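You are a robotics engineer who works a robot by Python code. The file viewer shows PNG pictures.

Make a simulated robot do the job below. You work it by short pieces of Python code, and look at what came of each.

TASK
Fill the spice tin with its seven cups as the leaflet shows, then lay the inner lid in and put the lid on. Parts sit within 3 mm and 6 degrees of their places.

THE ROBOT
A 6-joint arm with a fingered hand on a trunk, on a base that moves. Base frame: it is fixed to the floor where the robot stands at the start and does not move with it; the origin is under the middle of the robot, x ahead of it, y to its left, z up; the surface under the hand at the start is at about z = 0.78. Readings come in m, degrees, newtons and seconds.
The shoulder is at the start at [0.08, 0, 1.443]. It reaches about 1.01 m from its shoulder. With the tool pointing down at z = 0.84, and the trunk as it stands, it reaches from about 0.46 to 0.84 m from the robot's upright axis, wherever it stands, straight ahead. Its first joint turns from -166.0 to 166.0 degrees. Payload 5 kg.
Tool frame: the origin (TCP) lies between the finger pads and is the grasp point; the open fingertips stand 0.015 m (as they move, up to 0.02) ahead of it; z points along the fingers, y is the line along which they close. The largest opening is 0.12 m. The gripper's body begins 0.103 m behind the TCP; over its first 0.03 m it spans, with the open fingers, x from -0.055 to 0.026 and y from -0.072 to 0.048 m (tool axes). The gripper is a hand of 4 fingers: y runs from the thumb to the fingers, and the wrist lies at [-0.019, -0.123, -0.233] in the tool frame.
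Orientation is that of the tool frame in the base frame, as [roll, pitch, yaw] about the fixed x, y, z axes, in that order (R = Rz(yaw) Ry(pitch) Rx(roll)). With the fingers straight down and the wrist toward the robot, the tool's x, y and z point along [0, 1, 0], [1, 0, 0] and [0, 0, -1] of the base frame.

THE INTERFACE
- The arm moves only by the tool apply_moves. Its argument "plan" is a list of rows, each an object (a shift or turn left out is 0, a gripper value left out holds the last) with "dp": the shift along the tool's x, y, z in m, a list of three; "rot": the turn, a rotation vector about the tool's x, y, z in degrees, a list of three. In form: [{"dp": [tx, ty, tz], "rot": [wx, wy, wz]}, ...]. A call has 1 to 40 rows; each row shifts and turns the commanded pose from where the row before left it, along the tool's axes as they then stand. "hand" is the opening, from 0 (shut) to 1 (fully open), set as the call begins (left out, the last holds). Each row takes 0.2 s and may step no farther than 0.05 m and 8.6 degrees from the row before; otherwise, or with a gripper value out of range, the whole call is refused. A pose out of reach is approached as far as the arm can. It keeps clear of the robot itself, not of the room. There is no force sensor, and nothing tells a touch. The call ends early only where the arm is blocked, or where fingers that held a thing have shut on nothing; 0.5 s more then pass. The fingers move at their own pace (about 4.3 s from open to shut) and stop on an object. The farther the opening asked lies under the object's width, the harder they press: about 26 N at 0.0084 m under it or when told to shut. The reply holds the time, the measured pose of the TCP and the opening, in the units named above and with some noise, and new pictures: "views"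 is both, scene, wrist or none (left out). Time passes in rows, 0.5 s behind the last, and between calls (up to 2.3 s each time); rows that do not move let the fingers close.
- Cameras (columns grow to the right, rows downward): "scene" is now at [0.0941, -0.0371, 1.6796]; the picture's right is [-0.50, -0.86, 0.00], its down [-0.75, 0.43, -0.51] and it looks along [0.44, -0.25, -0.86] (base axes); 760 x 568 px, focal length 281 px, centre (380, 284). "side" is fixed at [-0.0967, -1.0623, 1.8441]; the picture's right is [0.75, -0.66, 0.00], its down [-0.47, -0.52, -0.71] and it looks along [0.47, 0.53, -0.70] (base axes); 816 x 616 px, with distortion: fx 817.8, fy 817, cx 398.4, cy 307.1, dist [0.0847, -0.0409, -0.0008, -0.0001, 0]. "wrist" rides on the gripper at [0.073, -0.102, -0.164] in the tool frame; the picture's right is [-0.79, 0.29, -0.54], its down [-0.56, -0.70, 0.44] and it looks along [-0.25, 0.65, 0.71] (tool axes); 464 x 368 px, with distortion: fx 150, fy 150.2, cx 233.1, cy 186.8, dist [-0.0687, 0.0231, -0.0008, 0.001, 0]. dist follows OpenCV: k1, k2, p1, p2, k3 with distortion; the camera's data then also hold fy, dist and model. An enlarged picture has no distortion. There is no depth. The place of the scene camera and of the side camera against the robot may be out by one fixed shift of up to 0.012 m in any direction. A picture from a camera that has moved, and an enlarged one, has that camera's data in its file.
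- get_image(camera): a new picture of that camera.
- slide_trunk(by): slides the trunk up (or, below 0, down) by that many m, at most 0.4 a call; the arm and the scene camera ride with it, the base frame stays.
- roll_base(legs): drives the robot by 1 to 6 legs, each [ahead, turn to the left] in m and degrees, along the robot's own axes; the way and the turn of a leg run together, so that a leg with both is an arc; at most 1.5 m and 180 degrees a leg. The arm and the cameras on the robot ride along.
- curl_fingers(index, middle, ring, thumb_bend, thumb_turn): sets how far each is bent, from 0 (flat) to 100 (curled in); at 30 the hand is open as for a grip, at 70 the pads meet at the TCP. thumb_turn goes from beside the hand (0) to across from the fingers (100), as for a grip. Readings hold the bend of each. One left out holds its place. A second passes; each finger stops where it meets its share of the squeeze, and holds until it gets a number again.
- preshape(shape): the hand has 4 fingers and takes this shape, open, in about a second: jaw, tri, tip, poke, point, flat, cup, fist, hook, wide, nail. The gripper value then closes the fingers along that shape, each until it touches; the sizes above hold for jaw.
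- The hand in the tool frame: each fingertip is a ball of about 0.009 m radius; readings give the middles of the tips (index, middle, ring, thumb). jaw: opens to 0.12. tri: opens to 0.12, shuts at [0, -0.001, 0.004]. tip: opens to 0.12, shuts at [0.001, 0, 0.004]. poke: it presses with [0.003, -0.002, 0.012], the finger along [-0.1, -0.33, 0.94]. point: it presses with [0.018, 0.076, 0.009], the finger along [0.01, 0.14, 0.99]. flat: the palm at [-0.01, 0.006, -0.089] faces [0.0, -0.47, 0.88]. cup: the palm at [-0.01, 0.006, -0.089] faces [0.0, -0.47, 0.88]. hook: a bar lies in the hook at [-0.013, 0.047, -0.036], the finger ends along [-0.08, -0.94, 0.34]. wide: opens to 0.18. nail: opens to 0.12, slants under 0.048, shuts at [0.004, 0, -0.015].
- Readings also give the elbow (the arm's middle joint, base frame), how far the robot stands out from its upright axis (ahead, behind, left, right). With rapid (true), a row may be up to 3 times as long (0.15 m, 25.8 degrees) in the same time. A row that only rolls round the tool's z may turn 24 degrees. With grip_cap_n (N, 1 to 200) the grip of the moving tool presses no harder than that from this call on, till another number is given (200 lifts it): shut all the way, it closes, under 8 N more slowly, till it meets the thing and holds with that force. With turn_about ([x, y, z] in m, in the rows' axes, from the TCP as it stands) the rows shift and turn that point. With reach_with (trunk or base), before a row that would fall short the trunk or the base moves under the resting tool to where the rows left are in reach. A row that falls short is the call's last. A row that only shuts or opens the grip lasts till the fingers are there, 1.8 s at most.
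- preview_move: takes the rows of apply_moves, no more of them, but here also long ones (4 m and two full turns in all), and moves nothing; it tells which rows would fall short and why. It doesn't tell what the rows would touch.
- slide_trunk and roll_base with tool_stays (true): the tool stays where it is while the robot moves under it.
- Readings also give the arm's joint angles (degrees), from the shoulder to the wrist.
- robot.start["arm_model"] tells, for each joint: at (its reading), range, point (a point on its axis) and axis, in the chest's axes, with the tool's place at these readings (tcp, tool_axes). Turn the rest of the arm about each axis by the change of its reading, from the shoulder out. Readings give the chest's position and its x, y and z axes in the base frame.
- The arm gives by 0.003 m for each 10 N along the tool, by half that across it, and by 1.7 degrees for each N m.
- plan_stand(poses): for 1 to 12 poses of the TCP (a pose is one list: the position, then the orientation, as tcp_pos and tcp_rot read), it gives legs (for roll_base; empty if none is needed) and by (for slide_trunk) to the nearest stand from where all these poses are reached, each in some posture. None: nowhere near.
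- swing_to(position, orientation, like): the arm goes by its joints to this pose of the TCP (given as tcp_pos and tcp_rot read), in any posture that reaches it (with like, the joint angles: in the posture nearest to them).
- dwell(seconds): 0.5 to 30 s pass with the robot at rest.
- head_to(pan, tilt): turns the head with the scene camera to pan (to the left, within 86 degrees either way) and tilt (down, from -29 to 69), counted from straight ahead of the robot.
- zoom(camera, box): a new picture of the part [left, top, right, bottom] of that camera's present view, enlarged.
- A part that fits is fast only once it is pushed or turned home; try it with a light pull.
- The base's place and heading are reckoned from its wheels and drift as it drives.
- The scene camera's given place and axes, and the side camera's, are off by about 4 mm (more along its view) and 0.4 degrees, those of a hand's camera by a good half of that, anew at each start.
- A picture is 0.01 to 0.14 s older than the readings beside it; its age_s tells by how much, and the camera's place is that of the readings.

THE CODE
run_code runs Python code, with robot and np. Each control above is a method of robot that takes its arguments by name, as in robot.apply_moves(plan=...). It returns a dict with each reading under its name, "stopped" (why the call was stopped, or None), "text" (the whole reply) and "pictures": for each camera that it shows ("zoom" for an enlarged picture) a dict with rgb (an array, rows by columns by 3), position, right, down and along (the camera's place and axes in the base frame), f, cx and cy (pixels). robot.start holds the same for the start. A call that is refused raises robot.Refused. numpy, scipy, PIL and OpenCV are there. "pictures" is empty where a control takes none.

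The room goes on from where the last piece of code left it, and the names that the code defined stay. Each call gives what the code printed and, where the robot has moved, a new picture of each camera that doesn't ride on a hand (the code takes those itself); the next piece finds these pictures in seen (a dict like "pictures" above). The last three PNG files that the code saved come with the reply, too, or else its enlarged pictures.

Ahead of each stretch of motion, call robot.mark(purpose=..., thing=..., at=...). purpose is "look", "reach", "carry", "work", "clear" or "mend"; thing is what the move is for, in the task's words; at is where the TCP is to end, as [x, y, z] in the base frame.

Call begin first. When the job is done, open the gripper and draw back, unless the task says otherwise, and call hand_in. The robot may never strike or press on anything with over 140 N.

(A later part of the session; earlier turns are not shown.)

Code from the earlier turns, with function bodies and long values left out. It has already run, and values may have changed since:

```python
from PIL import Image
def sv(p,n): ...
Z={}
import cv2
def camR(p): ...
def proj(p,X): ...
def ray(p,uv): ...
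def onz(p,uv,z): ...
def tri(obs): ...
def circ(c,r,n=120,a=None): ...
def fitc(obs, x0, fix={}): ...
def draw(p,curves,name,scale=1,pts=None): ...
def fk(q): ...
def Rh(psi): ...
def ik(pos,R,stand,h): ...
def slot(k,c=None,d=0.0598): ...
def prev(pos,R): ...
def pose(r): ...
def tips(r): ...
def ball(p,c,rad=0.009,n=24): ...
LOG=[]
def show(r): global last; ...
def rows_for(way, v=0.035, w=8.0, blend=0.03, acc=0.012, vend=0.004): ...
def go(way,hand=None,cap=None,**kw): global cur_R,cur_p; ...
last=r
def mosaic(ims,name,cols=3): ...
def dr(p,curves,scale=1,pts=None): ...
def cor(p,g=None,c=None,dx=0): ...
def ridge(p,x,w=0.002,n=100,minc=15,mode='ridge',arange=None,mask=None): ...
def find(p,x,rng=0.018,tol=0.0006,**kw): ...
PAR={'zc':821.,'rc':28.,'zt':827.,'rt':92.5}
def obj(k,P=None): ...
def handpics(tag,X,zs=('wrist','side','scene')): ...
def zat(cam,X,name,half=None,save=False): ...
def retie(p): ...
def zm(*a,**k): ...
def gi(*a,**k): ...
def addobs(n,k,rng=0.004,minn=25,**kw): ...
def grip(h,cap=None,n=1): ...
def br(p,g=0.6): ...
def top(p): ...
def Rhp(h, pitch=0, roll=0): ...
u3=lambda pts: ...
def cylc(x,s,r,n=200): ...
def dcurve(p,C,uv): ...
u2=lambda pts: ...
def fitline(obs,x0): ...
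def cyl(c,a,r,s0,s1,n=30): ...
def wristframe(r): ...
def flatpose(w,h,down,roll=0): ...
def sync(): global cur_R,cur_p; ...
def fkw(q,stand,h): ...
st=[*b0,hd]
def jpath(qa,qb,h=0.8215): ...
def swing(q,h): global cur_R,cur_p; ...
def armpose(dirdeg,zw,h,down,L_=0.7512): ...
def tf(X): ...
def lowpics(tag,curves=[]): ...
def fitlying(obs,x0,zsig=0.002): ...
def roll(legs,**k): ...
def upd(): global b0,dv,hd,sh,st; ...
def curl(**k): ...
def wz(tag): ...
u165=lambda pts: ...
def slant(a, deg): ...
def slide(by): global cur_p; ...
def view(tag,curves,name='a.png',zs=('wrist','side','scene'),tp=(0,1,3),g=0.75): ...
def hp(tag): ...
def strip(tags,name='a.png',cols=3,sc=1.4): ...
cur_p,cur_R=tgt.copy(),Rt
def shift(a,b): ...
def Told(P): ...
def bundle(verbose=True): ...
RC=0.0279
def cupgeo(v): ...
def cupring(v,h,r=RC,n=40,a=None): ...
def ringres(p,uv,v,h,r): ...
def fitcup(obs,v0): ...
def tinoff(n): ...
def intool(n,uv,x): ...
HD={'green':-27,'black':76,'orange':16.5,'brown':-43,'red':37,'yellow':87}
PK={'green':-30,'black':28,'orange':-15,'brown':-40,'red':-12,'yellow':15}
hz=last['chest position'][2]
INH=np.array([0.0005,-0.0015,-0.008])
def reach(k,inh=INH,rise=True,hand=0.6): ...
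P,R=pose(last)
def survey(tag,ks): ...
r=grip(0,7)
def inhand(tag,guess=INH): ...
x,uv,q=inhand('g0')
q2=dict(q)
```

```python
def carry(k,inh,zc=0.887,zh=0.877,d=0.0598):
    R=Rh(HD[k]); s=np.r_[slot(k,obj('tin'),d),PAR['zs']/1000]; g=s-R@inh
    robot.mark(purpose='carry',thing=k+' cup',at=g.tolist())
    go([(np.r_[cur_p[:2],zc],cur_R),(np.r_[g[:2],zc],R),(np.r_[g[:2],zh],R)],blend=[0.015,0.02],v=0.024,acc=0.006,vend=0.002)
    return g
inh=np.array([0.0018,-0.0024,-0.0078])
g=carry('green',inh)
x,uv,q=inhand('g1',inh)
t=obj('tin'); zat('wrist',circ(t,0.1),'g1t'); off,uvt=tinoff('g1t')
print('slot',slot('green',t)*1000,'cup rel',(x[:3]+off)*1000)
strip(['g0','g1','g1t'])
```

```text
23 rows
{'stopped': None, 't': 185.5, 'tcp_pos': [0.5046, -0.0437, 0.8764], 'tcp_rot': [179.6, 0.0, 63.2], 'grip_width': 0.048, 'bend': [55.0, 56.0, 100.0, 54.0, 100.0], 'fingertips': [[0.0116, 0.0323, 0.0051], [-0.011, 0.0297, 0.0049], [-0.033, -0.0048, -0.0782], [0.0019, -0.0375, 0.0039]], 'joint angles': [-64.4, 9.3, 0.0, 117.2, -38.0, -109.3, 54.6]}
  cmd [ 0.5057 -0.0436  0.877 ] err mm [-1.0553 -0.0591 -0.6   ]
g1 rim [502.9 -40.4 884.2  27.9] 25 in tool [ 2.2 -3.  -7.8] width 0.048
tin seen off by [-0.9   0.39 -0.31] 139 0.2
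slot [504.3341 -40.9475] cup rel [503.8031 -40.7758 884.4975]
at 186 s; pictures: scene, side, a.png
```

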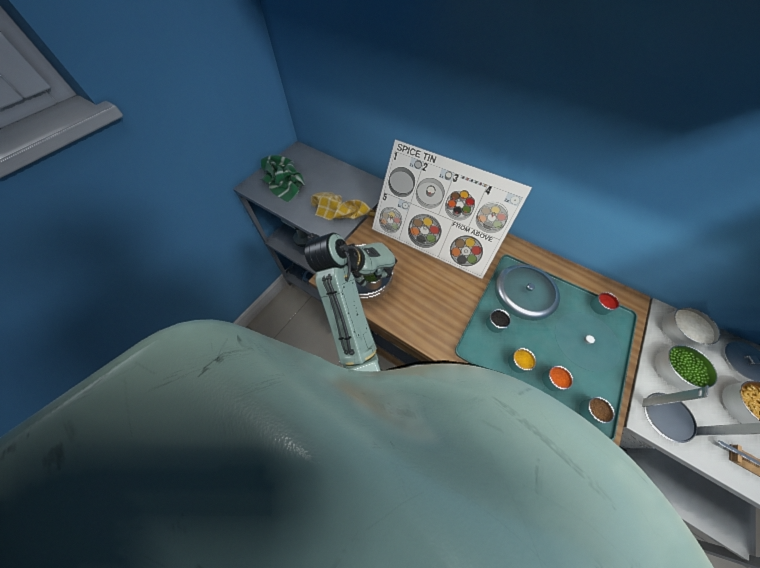

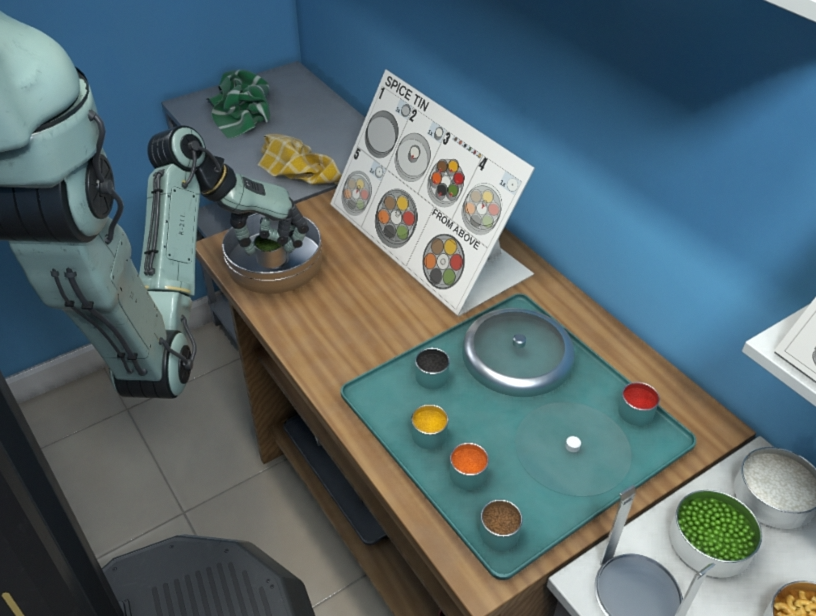

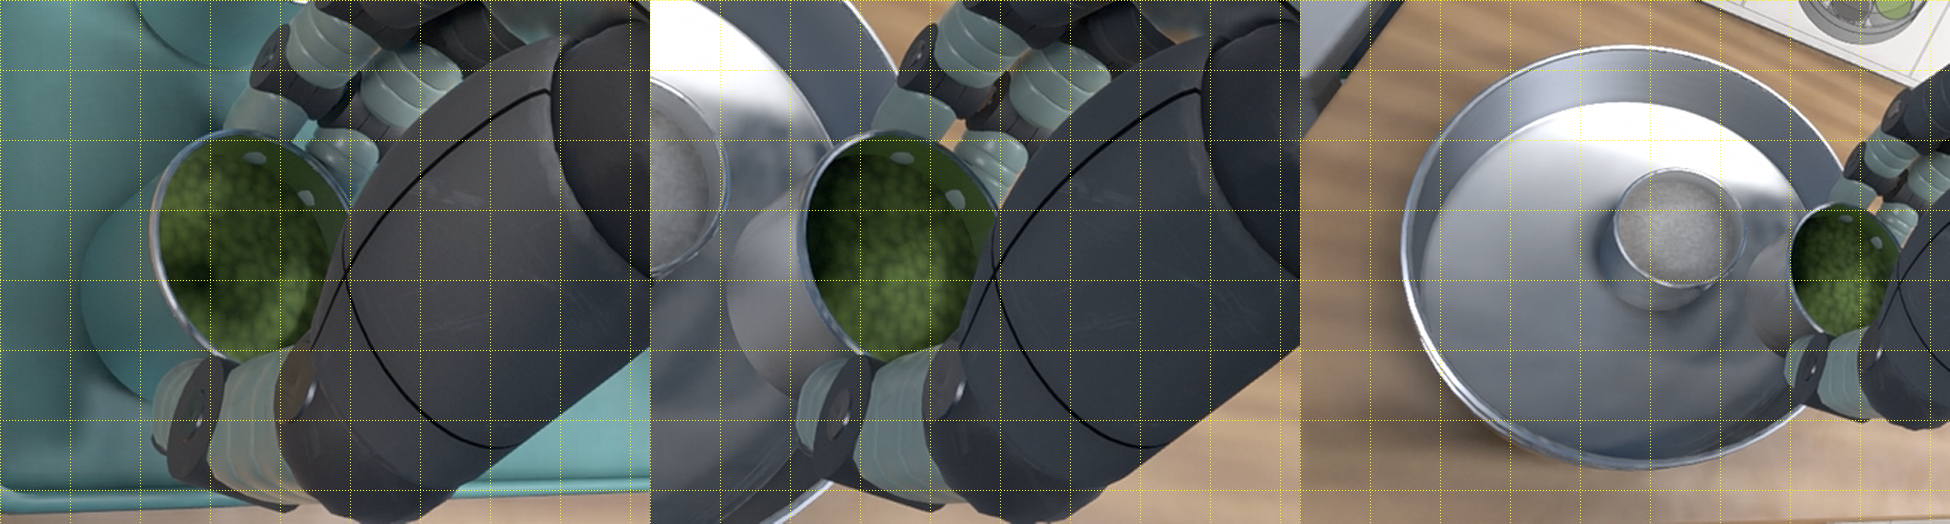

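```python
def lower(dxy,z):
    g=np.r_[cur_p[:2]+np.array(dxy)*1e-3,z]
    go([(np.r_[g[:2],cur_p[2]-0.008],cur_R),(g,cur_R)],blend=0.004,v=0.012,acc=0.004,vend=0.0015)
lower([0.4,-0.1],0.8210)
x,uv,q=inhand('g2',inh)
zat('wrist',circ(t,0.1),'g2t'); off,uvt=tinoff('g2t')
print('slot',slot('green',t)*1000,'cup rel',(x[:3]+off)*1000)
zat('side',circ(t,0.1),'g2s')
strip(['g1','g2','g2t'])
mosaic([br(Z['g2s'],0.75)],'b.png',1)
```

```text
9 rows
{'stopped': None, 't': 187.5, 'tcp_pos': [0.5061, -0.0421, 0.8211], 'tcp_rot': [179.5, 0.0, 63.3], 'grip_width': 0.0481, 'bend': [55.0, 56.0, 100.0, 54.0, 100.0], 'fingertips': [[0.0116, 0.0323, 0.0051], [-0.011, 0.0297, 0.0049], [-0.033, -0.0048, -0.0782], [0.0019, -0.0375, 0.0039]], 'joint angles': [-64.3, 6.1, 0.0, 111.1, -36.4, -101.7, 60.2]}
  cmd [ 0.5061 -0.0437  0.821 ] err mm [0.0447 1.6409 0.1   ]
g2 rim [504.3 -38.1 828.9  27.9] 36 in tool [ 2.8 -3.3 -7.8] width 0.0481
tin seen off by [-0.84 -1.67 -0.5 ] 130 0.19
slot [504.3341 -40.9475] cup rel [505.1419 -36.4278 829.3775]
at 188 s; pictures: scene, side, a.png, b.png
```

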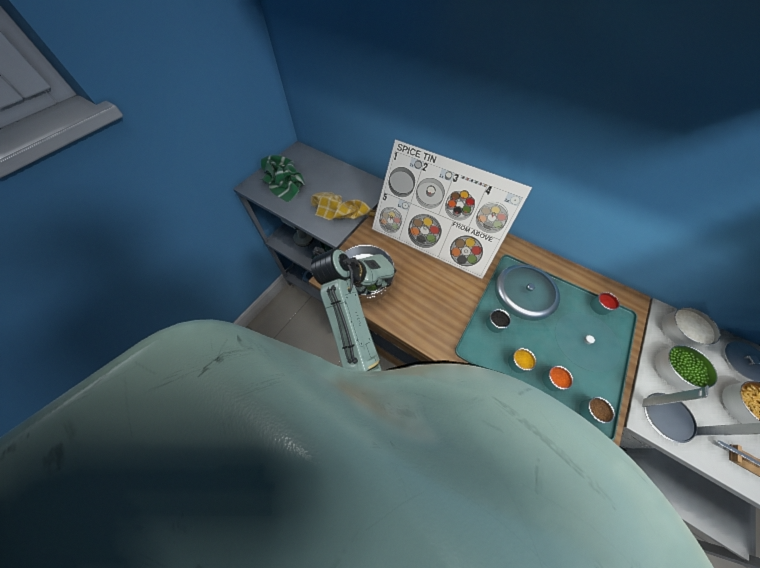

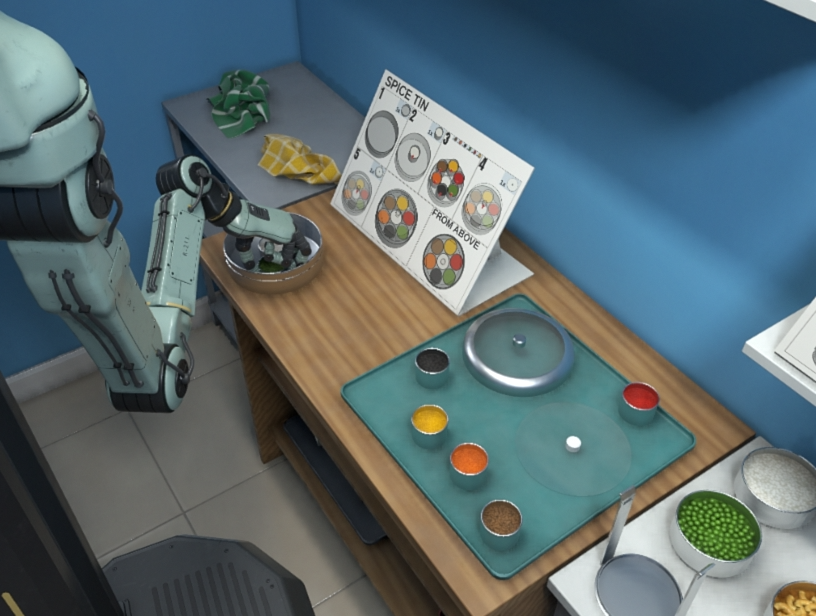

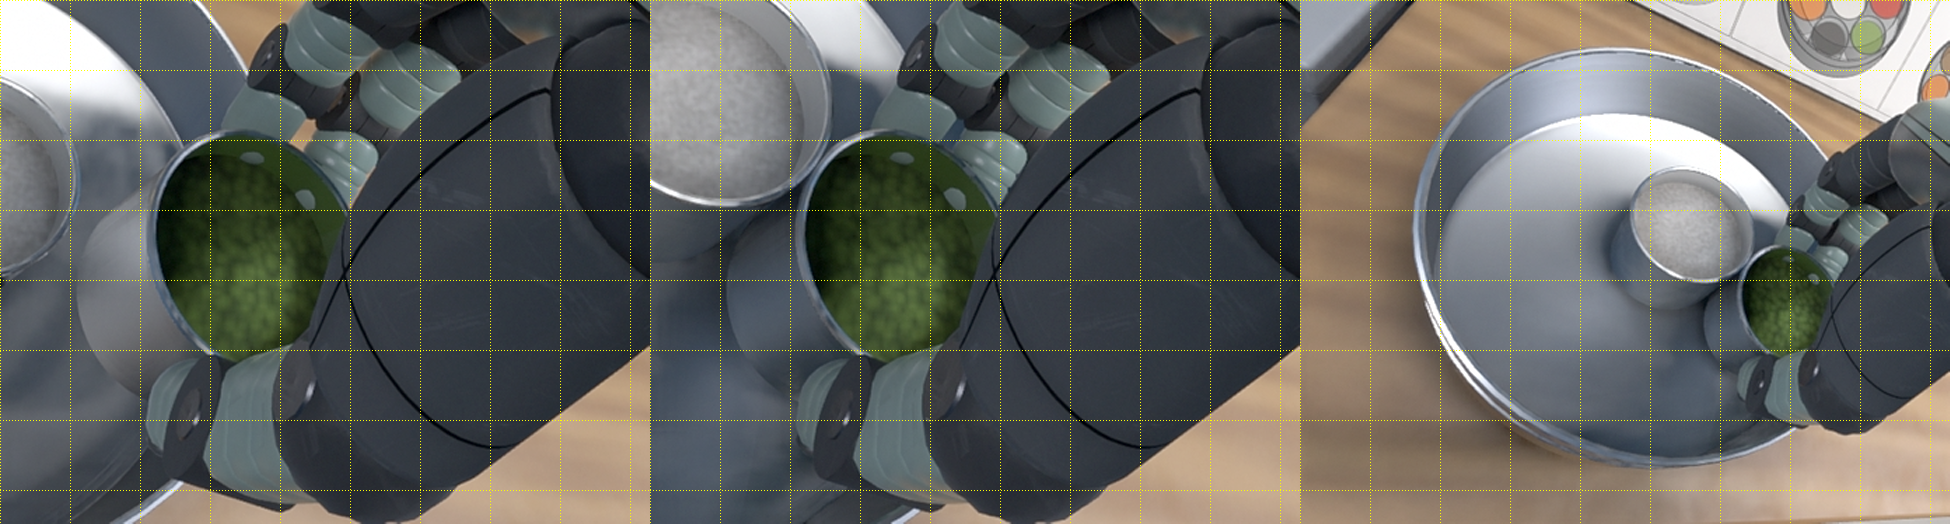

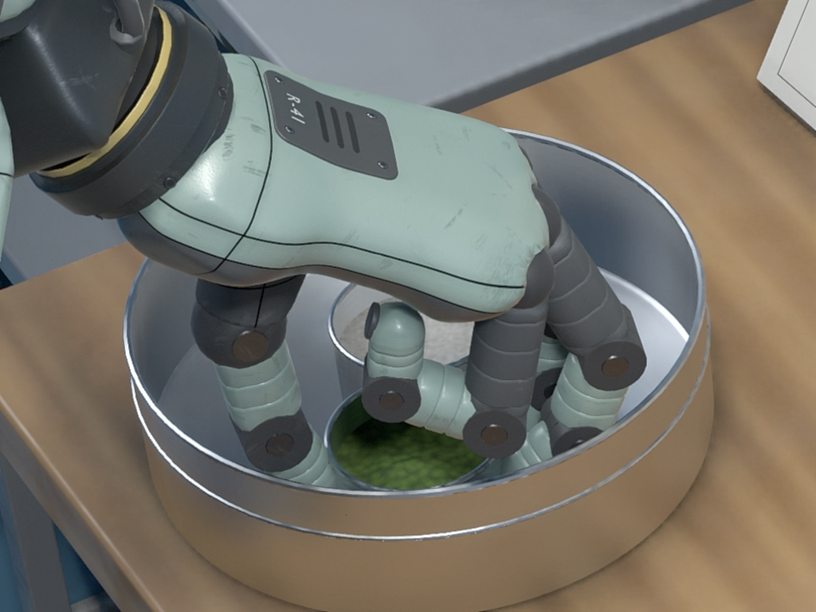

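```python
def rel(n,ks,held=None):
    off,uvt=tinoff(n); q=cor(Z[n],dx=off); t=obj('tin'); cs=[]
    for k in ks:
        s=np.r_[slot(k,t),PAR['zs']/1000,RC]
        x,uv=find(q,s,rng=0.006,minc=6,w=0.0015)
        if len(uv)>10: x,_=fitc([(q,uv)],x,{2:s[2],3:RC})
        d=(x-t)*1000; print(k,'off slot',((x-s)*1000)[:2].round(1),'r,phi',round(np.hypot(*d[:2]),1),round(np.degrees(np.arctan2(d[1],d[0])),1),len(uv)); cs.append(circ(x,RC,40))
    q['rgb']=br(q,0.75)
    return dr(q,cs+[circ(t,t[3],90)],2.5)
im=rel('g2t',['white','green'])
for n in ['g2s']:
    q=cor(Z[n]); x,uv=find(q,t,rng=0.005,n=160); x,e=fitc([(q,uv)],x,{2:t[2],3:t[3]}); print(n,'tin seen off',((x-t)*1000)[:2].round(2),len(uv))
print([k for k in Z.keys()][-25:])
for i in range(4):
    r=robot.get_image(camera='wrist'); print(r['tcp_pos'],r['tcp_rot'],r['robot x, y, heading'],r['pictures']['wrist']['position'])
mosaic([im],'a.png',1)
```

```text
tin seen off by [-0.84 -1.67 -0.5 ] 130 0.19
white off slot [1.6 1.8] r,phi 2.4 48.6 37
green off slot [1.1 4.2] r,phi 55.7 -124.9 35
g2s tin seen off [ 0.04 -3.1 ] 93
['c5_brown', 'c5_red', 'w5_tin', 'w5_green', 'w5_black', 'h6_wrist', 'h6_side', 'h6_scene', 'h6t_wrist', 'h7_wrist', 'h7_side', 'h7t_wrist', 'h8_wrist', 'h8_side', 'h8t_wrist', 'dummy', 'green0', 's1_side', 's1_scene', 'g0', 'g1', 'g1t', 'g2', 'g2t', 'g2s']
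Traceback (most recent call last):
  File "code87", line 15, in <module>
    r=robot.get_image(camera='wrist'); print(r['tcp_pos'],r['tcp_rot'],r['robot x, y, heading'],r['pictures']['wrist']['position'])
                                             ~^^^^^^^^^^^
KeyError: 'tcp_pos'
at 188 s; pictures: none, as the robot has not moved
```

```python
zat('scene',circ(t,0.1),'g2c')
for n in ['s1_side','g2s','s1_scene','g2c']:
    q=cor(Z[n]); x,uv=find(q,t,rng=0.005,n=160); x,e=fitc([(q,uv)],x,{2:t[2],3:t[3]}); print(n,'tin seen off',((x-t)*1000)[:2].round(2),len(uv),round(e,2),Z[n]['position'],Z[n]['f'],Z[n]['cx'],Z[n]['cy'])
r=robot.get_image(camera='wrist'); print(r['text'], r.keys())
a=br(Z['s1_side'],0.75); b=br(Z['g2s'],0.75)
mosaic([a,b,(a*0.5+b*0.5).astype(np.uint8),im],'a.png',2)
```

```text
s1_side tin seen off [-0.13  0.1 ] 122 0.19 [-0.0968 -1.0623  1.8441] 4880.9 1162.8 693.7
g2s tin seen off [ 0.04 -3.1 ] 93 0.24 [-0.0968 -1.0623  1.8441] 4880.9 1162.8 693.7
s1_scene tin seen off [-1.39  0.41] 153 0.15 [ 0.1261 -0.2455  1.5694] 1684.8 476.6 370.7
g2c tin seen off [-1.31 -2.64] 83 0.09 [ 0.1258 -0.245   1.5694] 1684.8 475.7 370.7
taken dict_keys(['stopped', 'text', 'taken', 'pictures'])
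at 188 s; pictures: none, as the robot has not moved
```

```python
for n in ['h6_side','h7_side','g2s']: print(n,Z[n]['r']['tcp_pos'],Z[n]['r']['tcp_rot'],Z[n]['r']['fingertips'])
def crop(n,box,sc,name=None,g=0.7,step=20):
    im=br(Z[n] if isinstance(n,str) else n,g)[box[1]:box[3],box[0]:box[2]]
    im=cv2.resize(im,None,fx=sc,fy=sc,interpolation=cv2.INTER_CUBIC).copy()
    for u in range((box[0]//step+1)*step,box[2],step):
        X=int((u-box[0]+0.5)*sc); im[::6,X]=(255,255,0); cv2.putText(im,str(u),(X+2,12),0,0.4,(255,255,0),1)
    for v in range((box[1]//step+1)*step,box[3],step):
        Y=int((v-box[1]+0.5)*sc); im[Y,::6]=(255,255,0); cv2.putText(im,str(v),(2,Y-2),0,0.4,(255,255,0),1)
    if name: mosaic([im],name,1)
    return im
crop('g2s',[420,280,700,520],4,'a.png')
zm('wrist',[200,90,340,201],'g2f',False)
crop('g2f',[0,0,464,368],2.5,'b.png')
crop('g2c',[200,100,600,450],2.5,'c.png');
```

```text
h6_side [0.539, 0.0096, 0.8283] [179.7, 0.2, 99.9] [[0.0114, 0.0333, 0.0044], [-0.0108, 0.0312, 0.0048], [-0.0325, -0.0053, -0.0779], [-0.0005, -0.0377, 0.0042]]
h7_side [0.5408, 0.0079, 0.8164] [179.6, 0.0, 99.7] [[0.0114, 0.0333, 0.0044], [-0.0108, 0.0312, 0.0048], [-0.0325, -0.0053, -0.0779], [-0.0005, -0.0377, 0.0042]]
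g2s [0.5061, -0.0421, 0.8211] [179.5, 0.0, 63.3] [[0.0116, 0.0323, 0.0051], [-0.011, 0.0297, 0.0049], [-0.033, -0.0048, -0.0782], [0.0019, -0.0375, 0.0039]]
at 188 s; pictures: a.png, b.png, c.png
```

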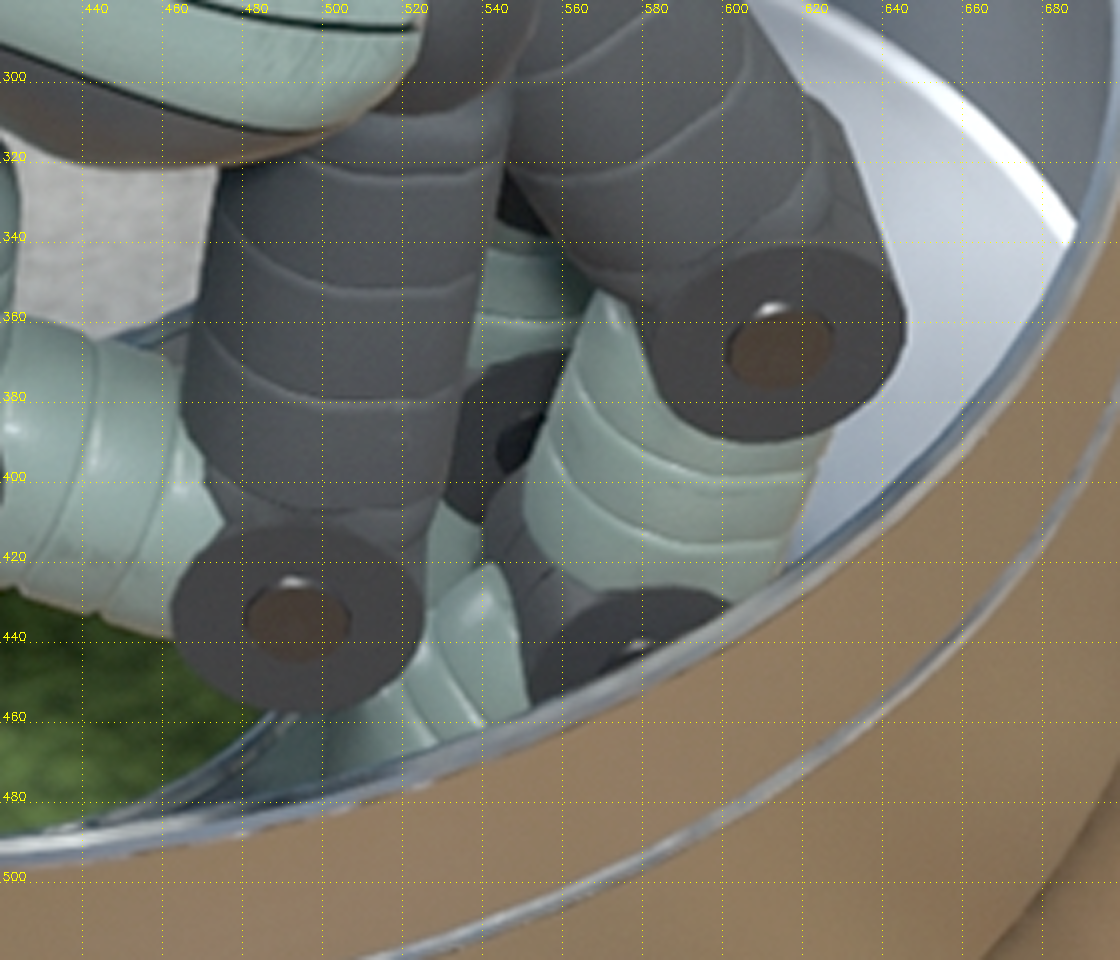

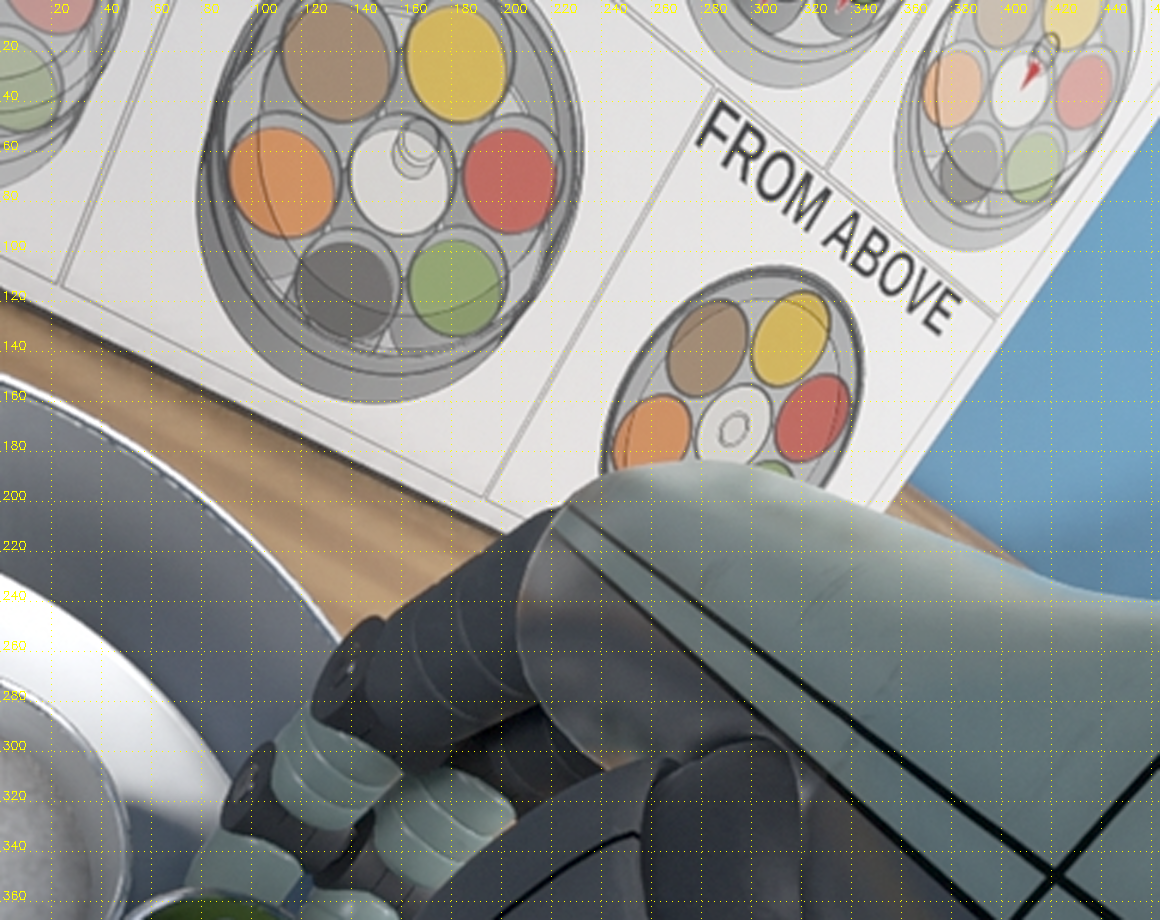

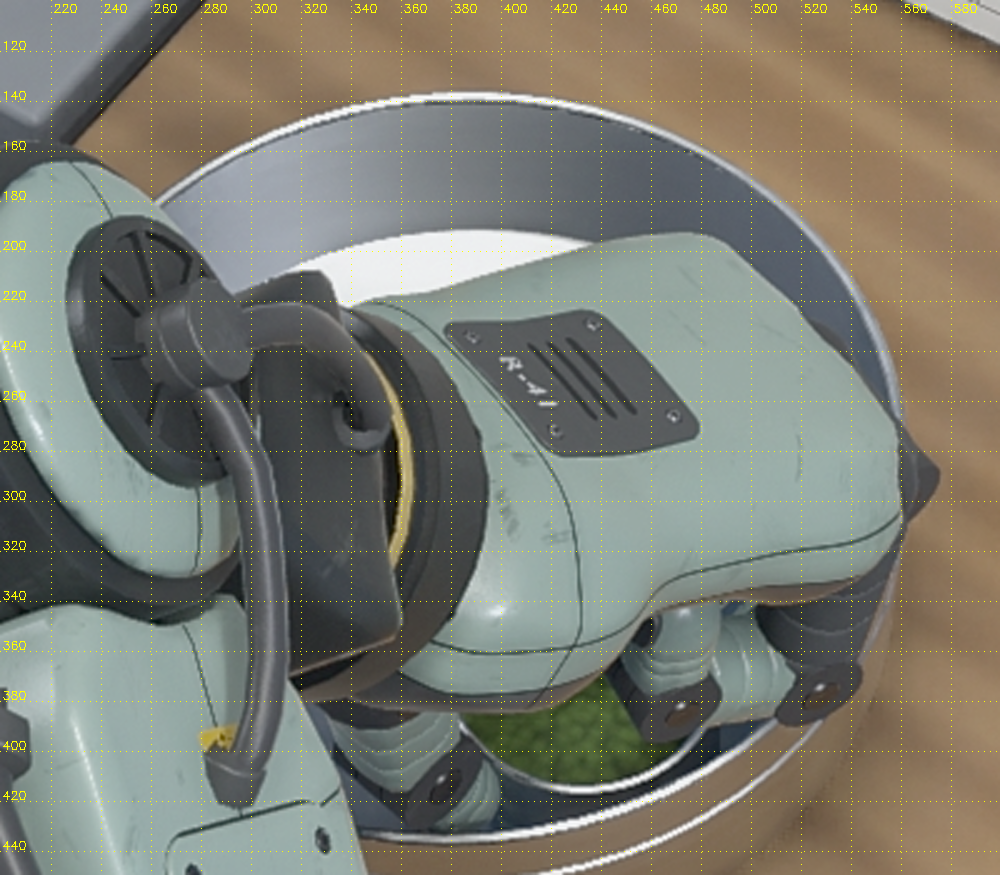

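```python
def ontool(n,uv,x,PR=None):
    q=cor(Z[n]); p,R=PR or pose(Z[n]['r']); d=R.T@ray(q,uv)[0]; o=R.T@(q['position']-p); s=(x-o[0])/d[0]; return (o+s*d)*1000
def totool(n):
    q=dict(cor(Z[n])); p,R=pose(Z[n]['r']); q['position']=R.T@(q['position']-p)
    for k in('right','down','along'): q[k]=R.T@q[k]
    return q
S,C=totool('g2s'),totool('g2c')
for nm,a,b in [('ring PIP',(493.5,434.5),(527,378)),('ring DIP',(390,399),(472,385)),('thumb IP',(280,443),(377,413))]:
    X,e=tri([(S,a),(C,b)]); print(nm,(X*1000).round(1),(e*1000).round(2))
for x in(-0.020,-0.022,-0.024,-0.026): print(x,'mid DIP',ontool('g2s',(580,449),x).round(1),'PIP',ontool('g2s',(613.5,365.5),x).round(1))
for x in(0,0.002,0.004): print(x,'index DIP',ontool('g2s',(557,391),x).round(1))
for x in(0.020,0.022,0.024,0.026): print(x,'index DIP',ontool('g2f',(101,315),x).round(1),'PIP',ontool('g2f',(139,267),x).round(1))
p,R=pose(Z['g2s']['r']); tn=t[:3]+[0.0001,-0.0031,0]; print('tin centre in tool',(R.T@(tn-p)*1000).round(1))
mosaic([br(Z[n],0.7) for n in ['h6_side','h7_side','h8_side','h6_scene']],'a.png',2)
```

```text
ring PIP [-47.5  19.2 -43.1] [0.61 0.61]
ring DIP [-42.1  -9.7 -59.2] [0.58 0.58]
thumb IP [ -9.4 -44.1 -21.3] [0.65 0.65]
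-0.02 mid DIP [-20.   47.3  -8. ] PIP [-20.   60.7 -39.4]
-0.022 mid DIP [-22.   47.1  -9.7] PIP [-22.   60.5 -41.1]
-0.024 mid DIP [-24.   47.  -11.4] PIP [-24.   60.3 -42.8]
-0.026 mid DIP [-26.   46.8 -13.2] PIP [-26.   60.1 -44.5]
0 index DIP [  0.   43.9 -15.9]
0.002 index DIP [  2.   44.1 -14.2]
0.004 index DIP [  4.   44.2 -12.5]
0.02 index DIP [ 20.   41.5 -11.3] PIP [ 20.   57.1 -33.8]
0.022 index DIP [ 22.   35.7 -17.5] PIP [ 22.   50.7 -39.1]
0.024 index DIP [ 24.   30.  -23.7] PIP [ 24.   44.4 -44.4]
0.026 index DIP [ 26.   24.2 -29.9] PIP [ 26.   38.  -49.7]
tin centre in tool [ 56.9   6.6 -14.5]
at 188 s; pictures: a.png
```

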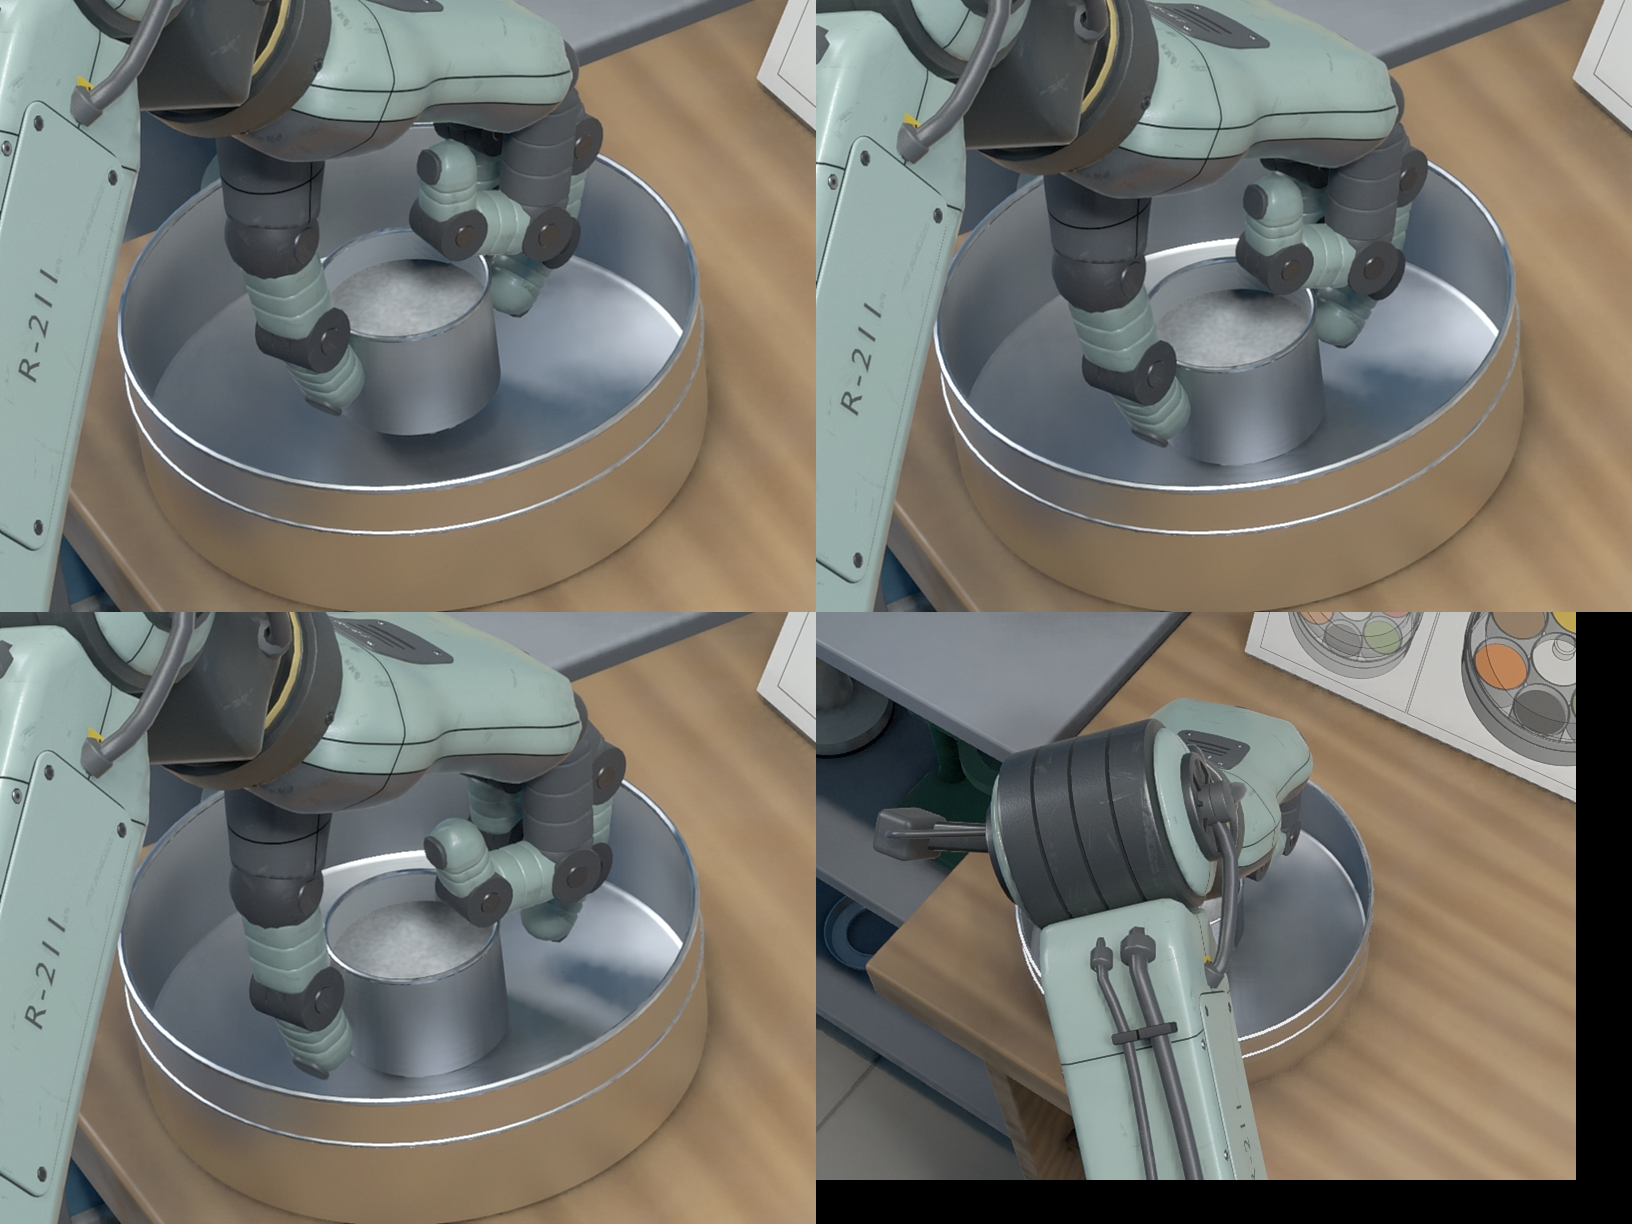

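```python
for L in LOG:
    if L.get('shape')=='tri': print(L['t'],L['grip_width'],L['bend'],(np.array(L['fingertips'])[[0,1,3]]*1000).round(1).tolist())
FM={'index':([(11.6,32.3,5.1),(11.3,43.5,-14),(10.8,53,-39)],[8.5,9.2,9.8]),
    'middle':([(-11,29.7,4.9),(-12.5,47,-10.5),(-14,60.3,-42.8)],[8.7,9.4,10]),
    'thumb':([(1.9,-37.5,3.9),(1.5,-44.1,-21.3),(1,-50,-52)],[9.2,10,11])}
def drawhand(n,FM,box,sc):
    q=totool(n); q['rgb']=br(Z[n],0.7); cs=[]
    for k,(P,r) in FM.items():
        for p_,r_ in zip(P,r): cs.append(ball(q,np.array(p_)/1000,r_/1000,40))
    im=dr(q,cs,sc); return im[int(box[1]*sc):int(box[3]*sc),int(box[0]*sc):int(box[2]*sc)]
mosaic([drawhand('g2s',FM,[180,260,680,520],2),drawhand('h6_side',FM,[180,150,680,450],2),drawhand('g1',FM,[0,0,464,368],2),drawhand('g2f',FM,[0,150,300,368],3)],'a.png',2)
```

```text
103.0 0.1153 [31.0, 30.0, 92.0, 32.0, 91.0] [[11.2, 66.4, 5.3], [-10.9, 69.0, 4.9], [12.1, -61.4, 5.0]]
106.3 0.088 [41.0, 41.0, 95.0, 40.0, 99.0] [[11.2, 51.9, 5.6], [-11.3, 52.0, 5.1], [-0.4, -52.2, 3.7]]
107.8 0.088 [41.0, 41.0, 95.0, 40.0, 99.0] [[11.2, 51.9, 5.6], [-11.3, 52.0, 5.1], [-0.4, -52.2, 3.7]]
109.0 0.088 [41.0, 41.0, 95.0, 40.0, 99.0] [[11.2, 51.9, 5.6], [-11.3, 52.0, 5.1], [-0.4, -52.2, 3.7]]
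111.5 0.0483 [55.0, 56.0, 98.0, 54.0, 100.0] [[10.6, 30.7, 5.1], [-11.0, 29.9, 5.1], [-0.1, -39.4, 3.7]]
112.0 0.0485 [55.0, 56.0, 100.0, 54.0, 100.0] [[10.6, 30.7, 5.1], [-11.0, 29.9, 5.1], [-0.1, -39.4, 3.7]]
112.8 0.0485 [55.0, 56.0, 100.0, 54.0, 100.0] [[10.6, 30.7, 5.1], [-11.0, 29.9, 5.1], [-0.1, -39.4, 3.7]]
113.8 0.0485 [55.0, 56.0, 100.0, 54.0, 100.0] [[10.6, 30.7, 5.1], [-11.0, 29.9, 5.1], [-0.1, -39.4, 3.7]]
118.4 0.0485 [55.0, 56.0, 100.0, 54.0, 100.0] [[10.6, 30.7, 5.1], [-11.0, 29.9, 5.1], [-0.1, -39.4, 3.7]]
119.2 0.0487 [55.0, 56.0, 100.0, 54.0, 100.0] [[10.6, 30.7, 5.1], [-11.0, 29.9, 5.1], [-0.1, -39.4, 3.7]]
121.2 0.0906 [40.0, 40.0, 95.0, 40.0, 99.0] [[10.7, 54.6, 5.2], [-10.4, 53.4, 4.7], [-0.3, -55.0, 3.9]]
124.1 0.0906 [40.0, 40.0, 95.0, 40.0, 99.0] [[10.7, 54.6, 5.2], [-10.4, 53.4, 4.7], [-0.3, -55.0, 3.9]]
129.5 0.0907 [40.0, 40.0, 95.0, 40.0, 99.0] [[10.7, 54.6, 5.2], [-10.4, 53.4, 4.7], [-0.3, -55.0, 3.9]]
146.0 0.1166 [31.0, 33.0, 95.0, 30.0, 97.0] [[11.3, 67.4, 3.9], [-11.6, 63.6, 5.2], [0.2, -70.3, 2.5]]
148.2 0.0724 [46.0, 46.0, 95.0, 46.0, 99.0] [[10.8, 45.0, 5.0], [-12.7, 45.1, 4.1], [-0.4, -46.1, 4.1]]
149.4 0.0724 [46.0, 46.0, 95.0, 46.0, 99.0] [[10.8, 45.0, 5.0], [-12.7, 45.1, 4.1], [-0.4, -46.1, 4.1]]
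151.3 0.0503 [54.0, 55.0, 99.0, 53.0, 100.0] [[11.6, 34.8, 5.4], [-11.7, 31.9, 4.7], [-0.4, -37.0, 4.2]]
152.4 0.05 [54.0, 55.0, 100.0, 53.0, 100.0] [[11.6, 34.8, 5.4], [-11.7, 31.9, 4.7], [-0.4, -37.0, 4.2]]
154.6 0.05 [54.0, 55.0, 100.0, 53.0, 100.0] [[11.6, 34.8, 5.4], [-11.7, 31.9, 4.7], [-0.4, -37.0, 4.2]]
159.3 0.049 [53.0, 55.0, 100.0, 53.0, 100.0] [[11.4, 34.3, 4.7], [-11.7, 31.9, 4.7], [-0.4, -37.0, 4.2]]
164.6 0.0485 [53.0, 55.0, 100.0, 53.0, 100.0] [[11.1, 34.1, 4.6], [-10.8, 31.2, 4.8], [-0.4, -37.0, 4.2]]
168.5 0.0488 [53.0, 55.0, 100.0, 53.0, 100.0] [[11.1, 34.1, 4.6], [-10.8, 31.2, 4.8], [1.0, -37.0, 4.8]]
171.5 0.0487 [53.0, 55.0, 100.0, 53.0, 100.0] [[11.4, 33.3, 4.4], [-10.8, 31.2, 4.8], [-0.5, -37.7, 4.2]]
172.7 0.0484 [53.0, 55.0, 100.0, 53.0, 100.0] [[11.4, 33.3, 4.4], [-10.8, 31.2, 4.8], [-0.5, -37.7, 4.2]]
173.1 0.0489 [53.0, 55.0, 100.0, 53.0, 100.0] [[11.4, 33.3, 4.4], [-10.8, 31.2, 4.8], [-0.5, -37.7, 4.2]]
174.6 0.0732 [46.0, 46.0, 96.0, 45.0, 100.0] [[12.3, 43.9, 4.6], [-10.9, 44.7, 5.0], [-0.4, -47.4, 3.9]]
178.9 0.0726 [46.0, 46.0, 95.0, 45.0, 100.0] [[11.9, 45.0, 5.2], [-10.9, 44.7, 5.0], [-0.1, -46.4, 3.6]]
180.6 0.0485 [54.0, 55.0, 98.0, 54.0, 100.0] [[11.6, 32.3, 5.1], [-11.7, 31.2, 4.7], [0.0, -37.1, 3.7]]
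185.5 0.048 [55.0, 56.0, 100.0, 54.0, 100.0] [[11.6, 32.3, 5.1], [-11.0, 29.7, 4.9], [1.9, -37.5, 3.9]]
187.5 0.0481 [55.0, 56.0, 100.0, 54.0, 100.0] [[11.6, 32.3, 5.1], [-11.0, 29.7, 4.9], [1.9, -37.5, 3.9]]
at 188 s; pictures: a.png
```

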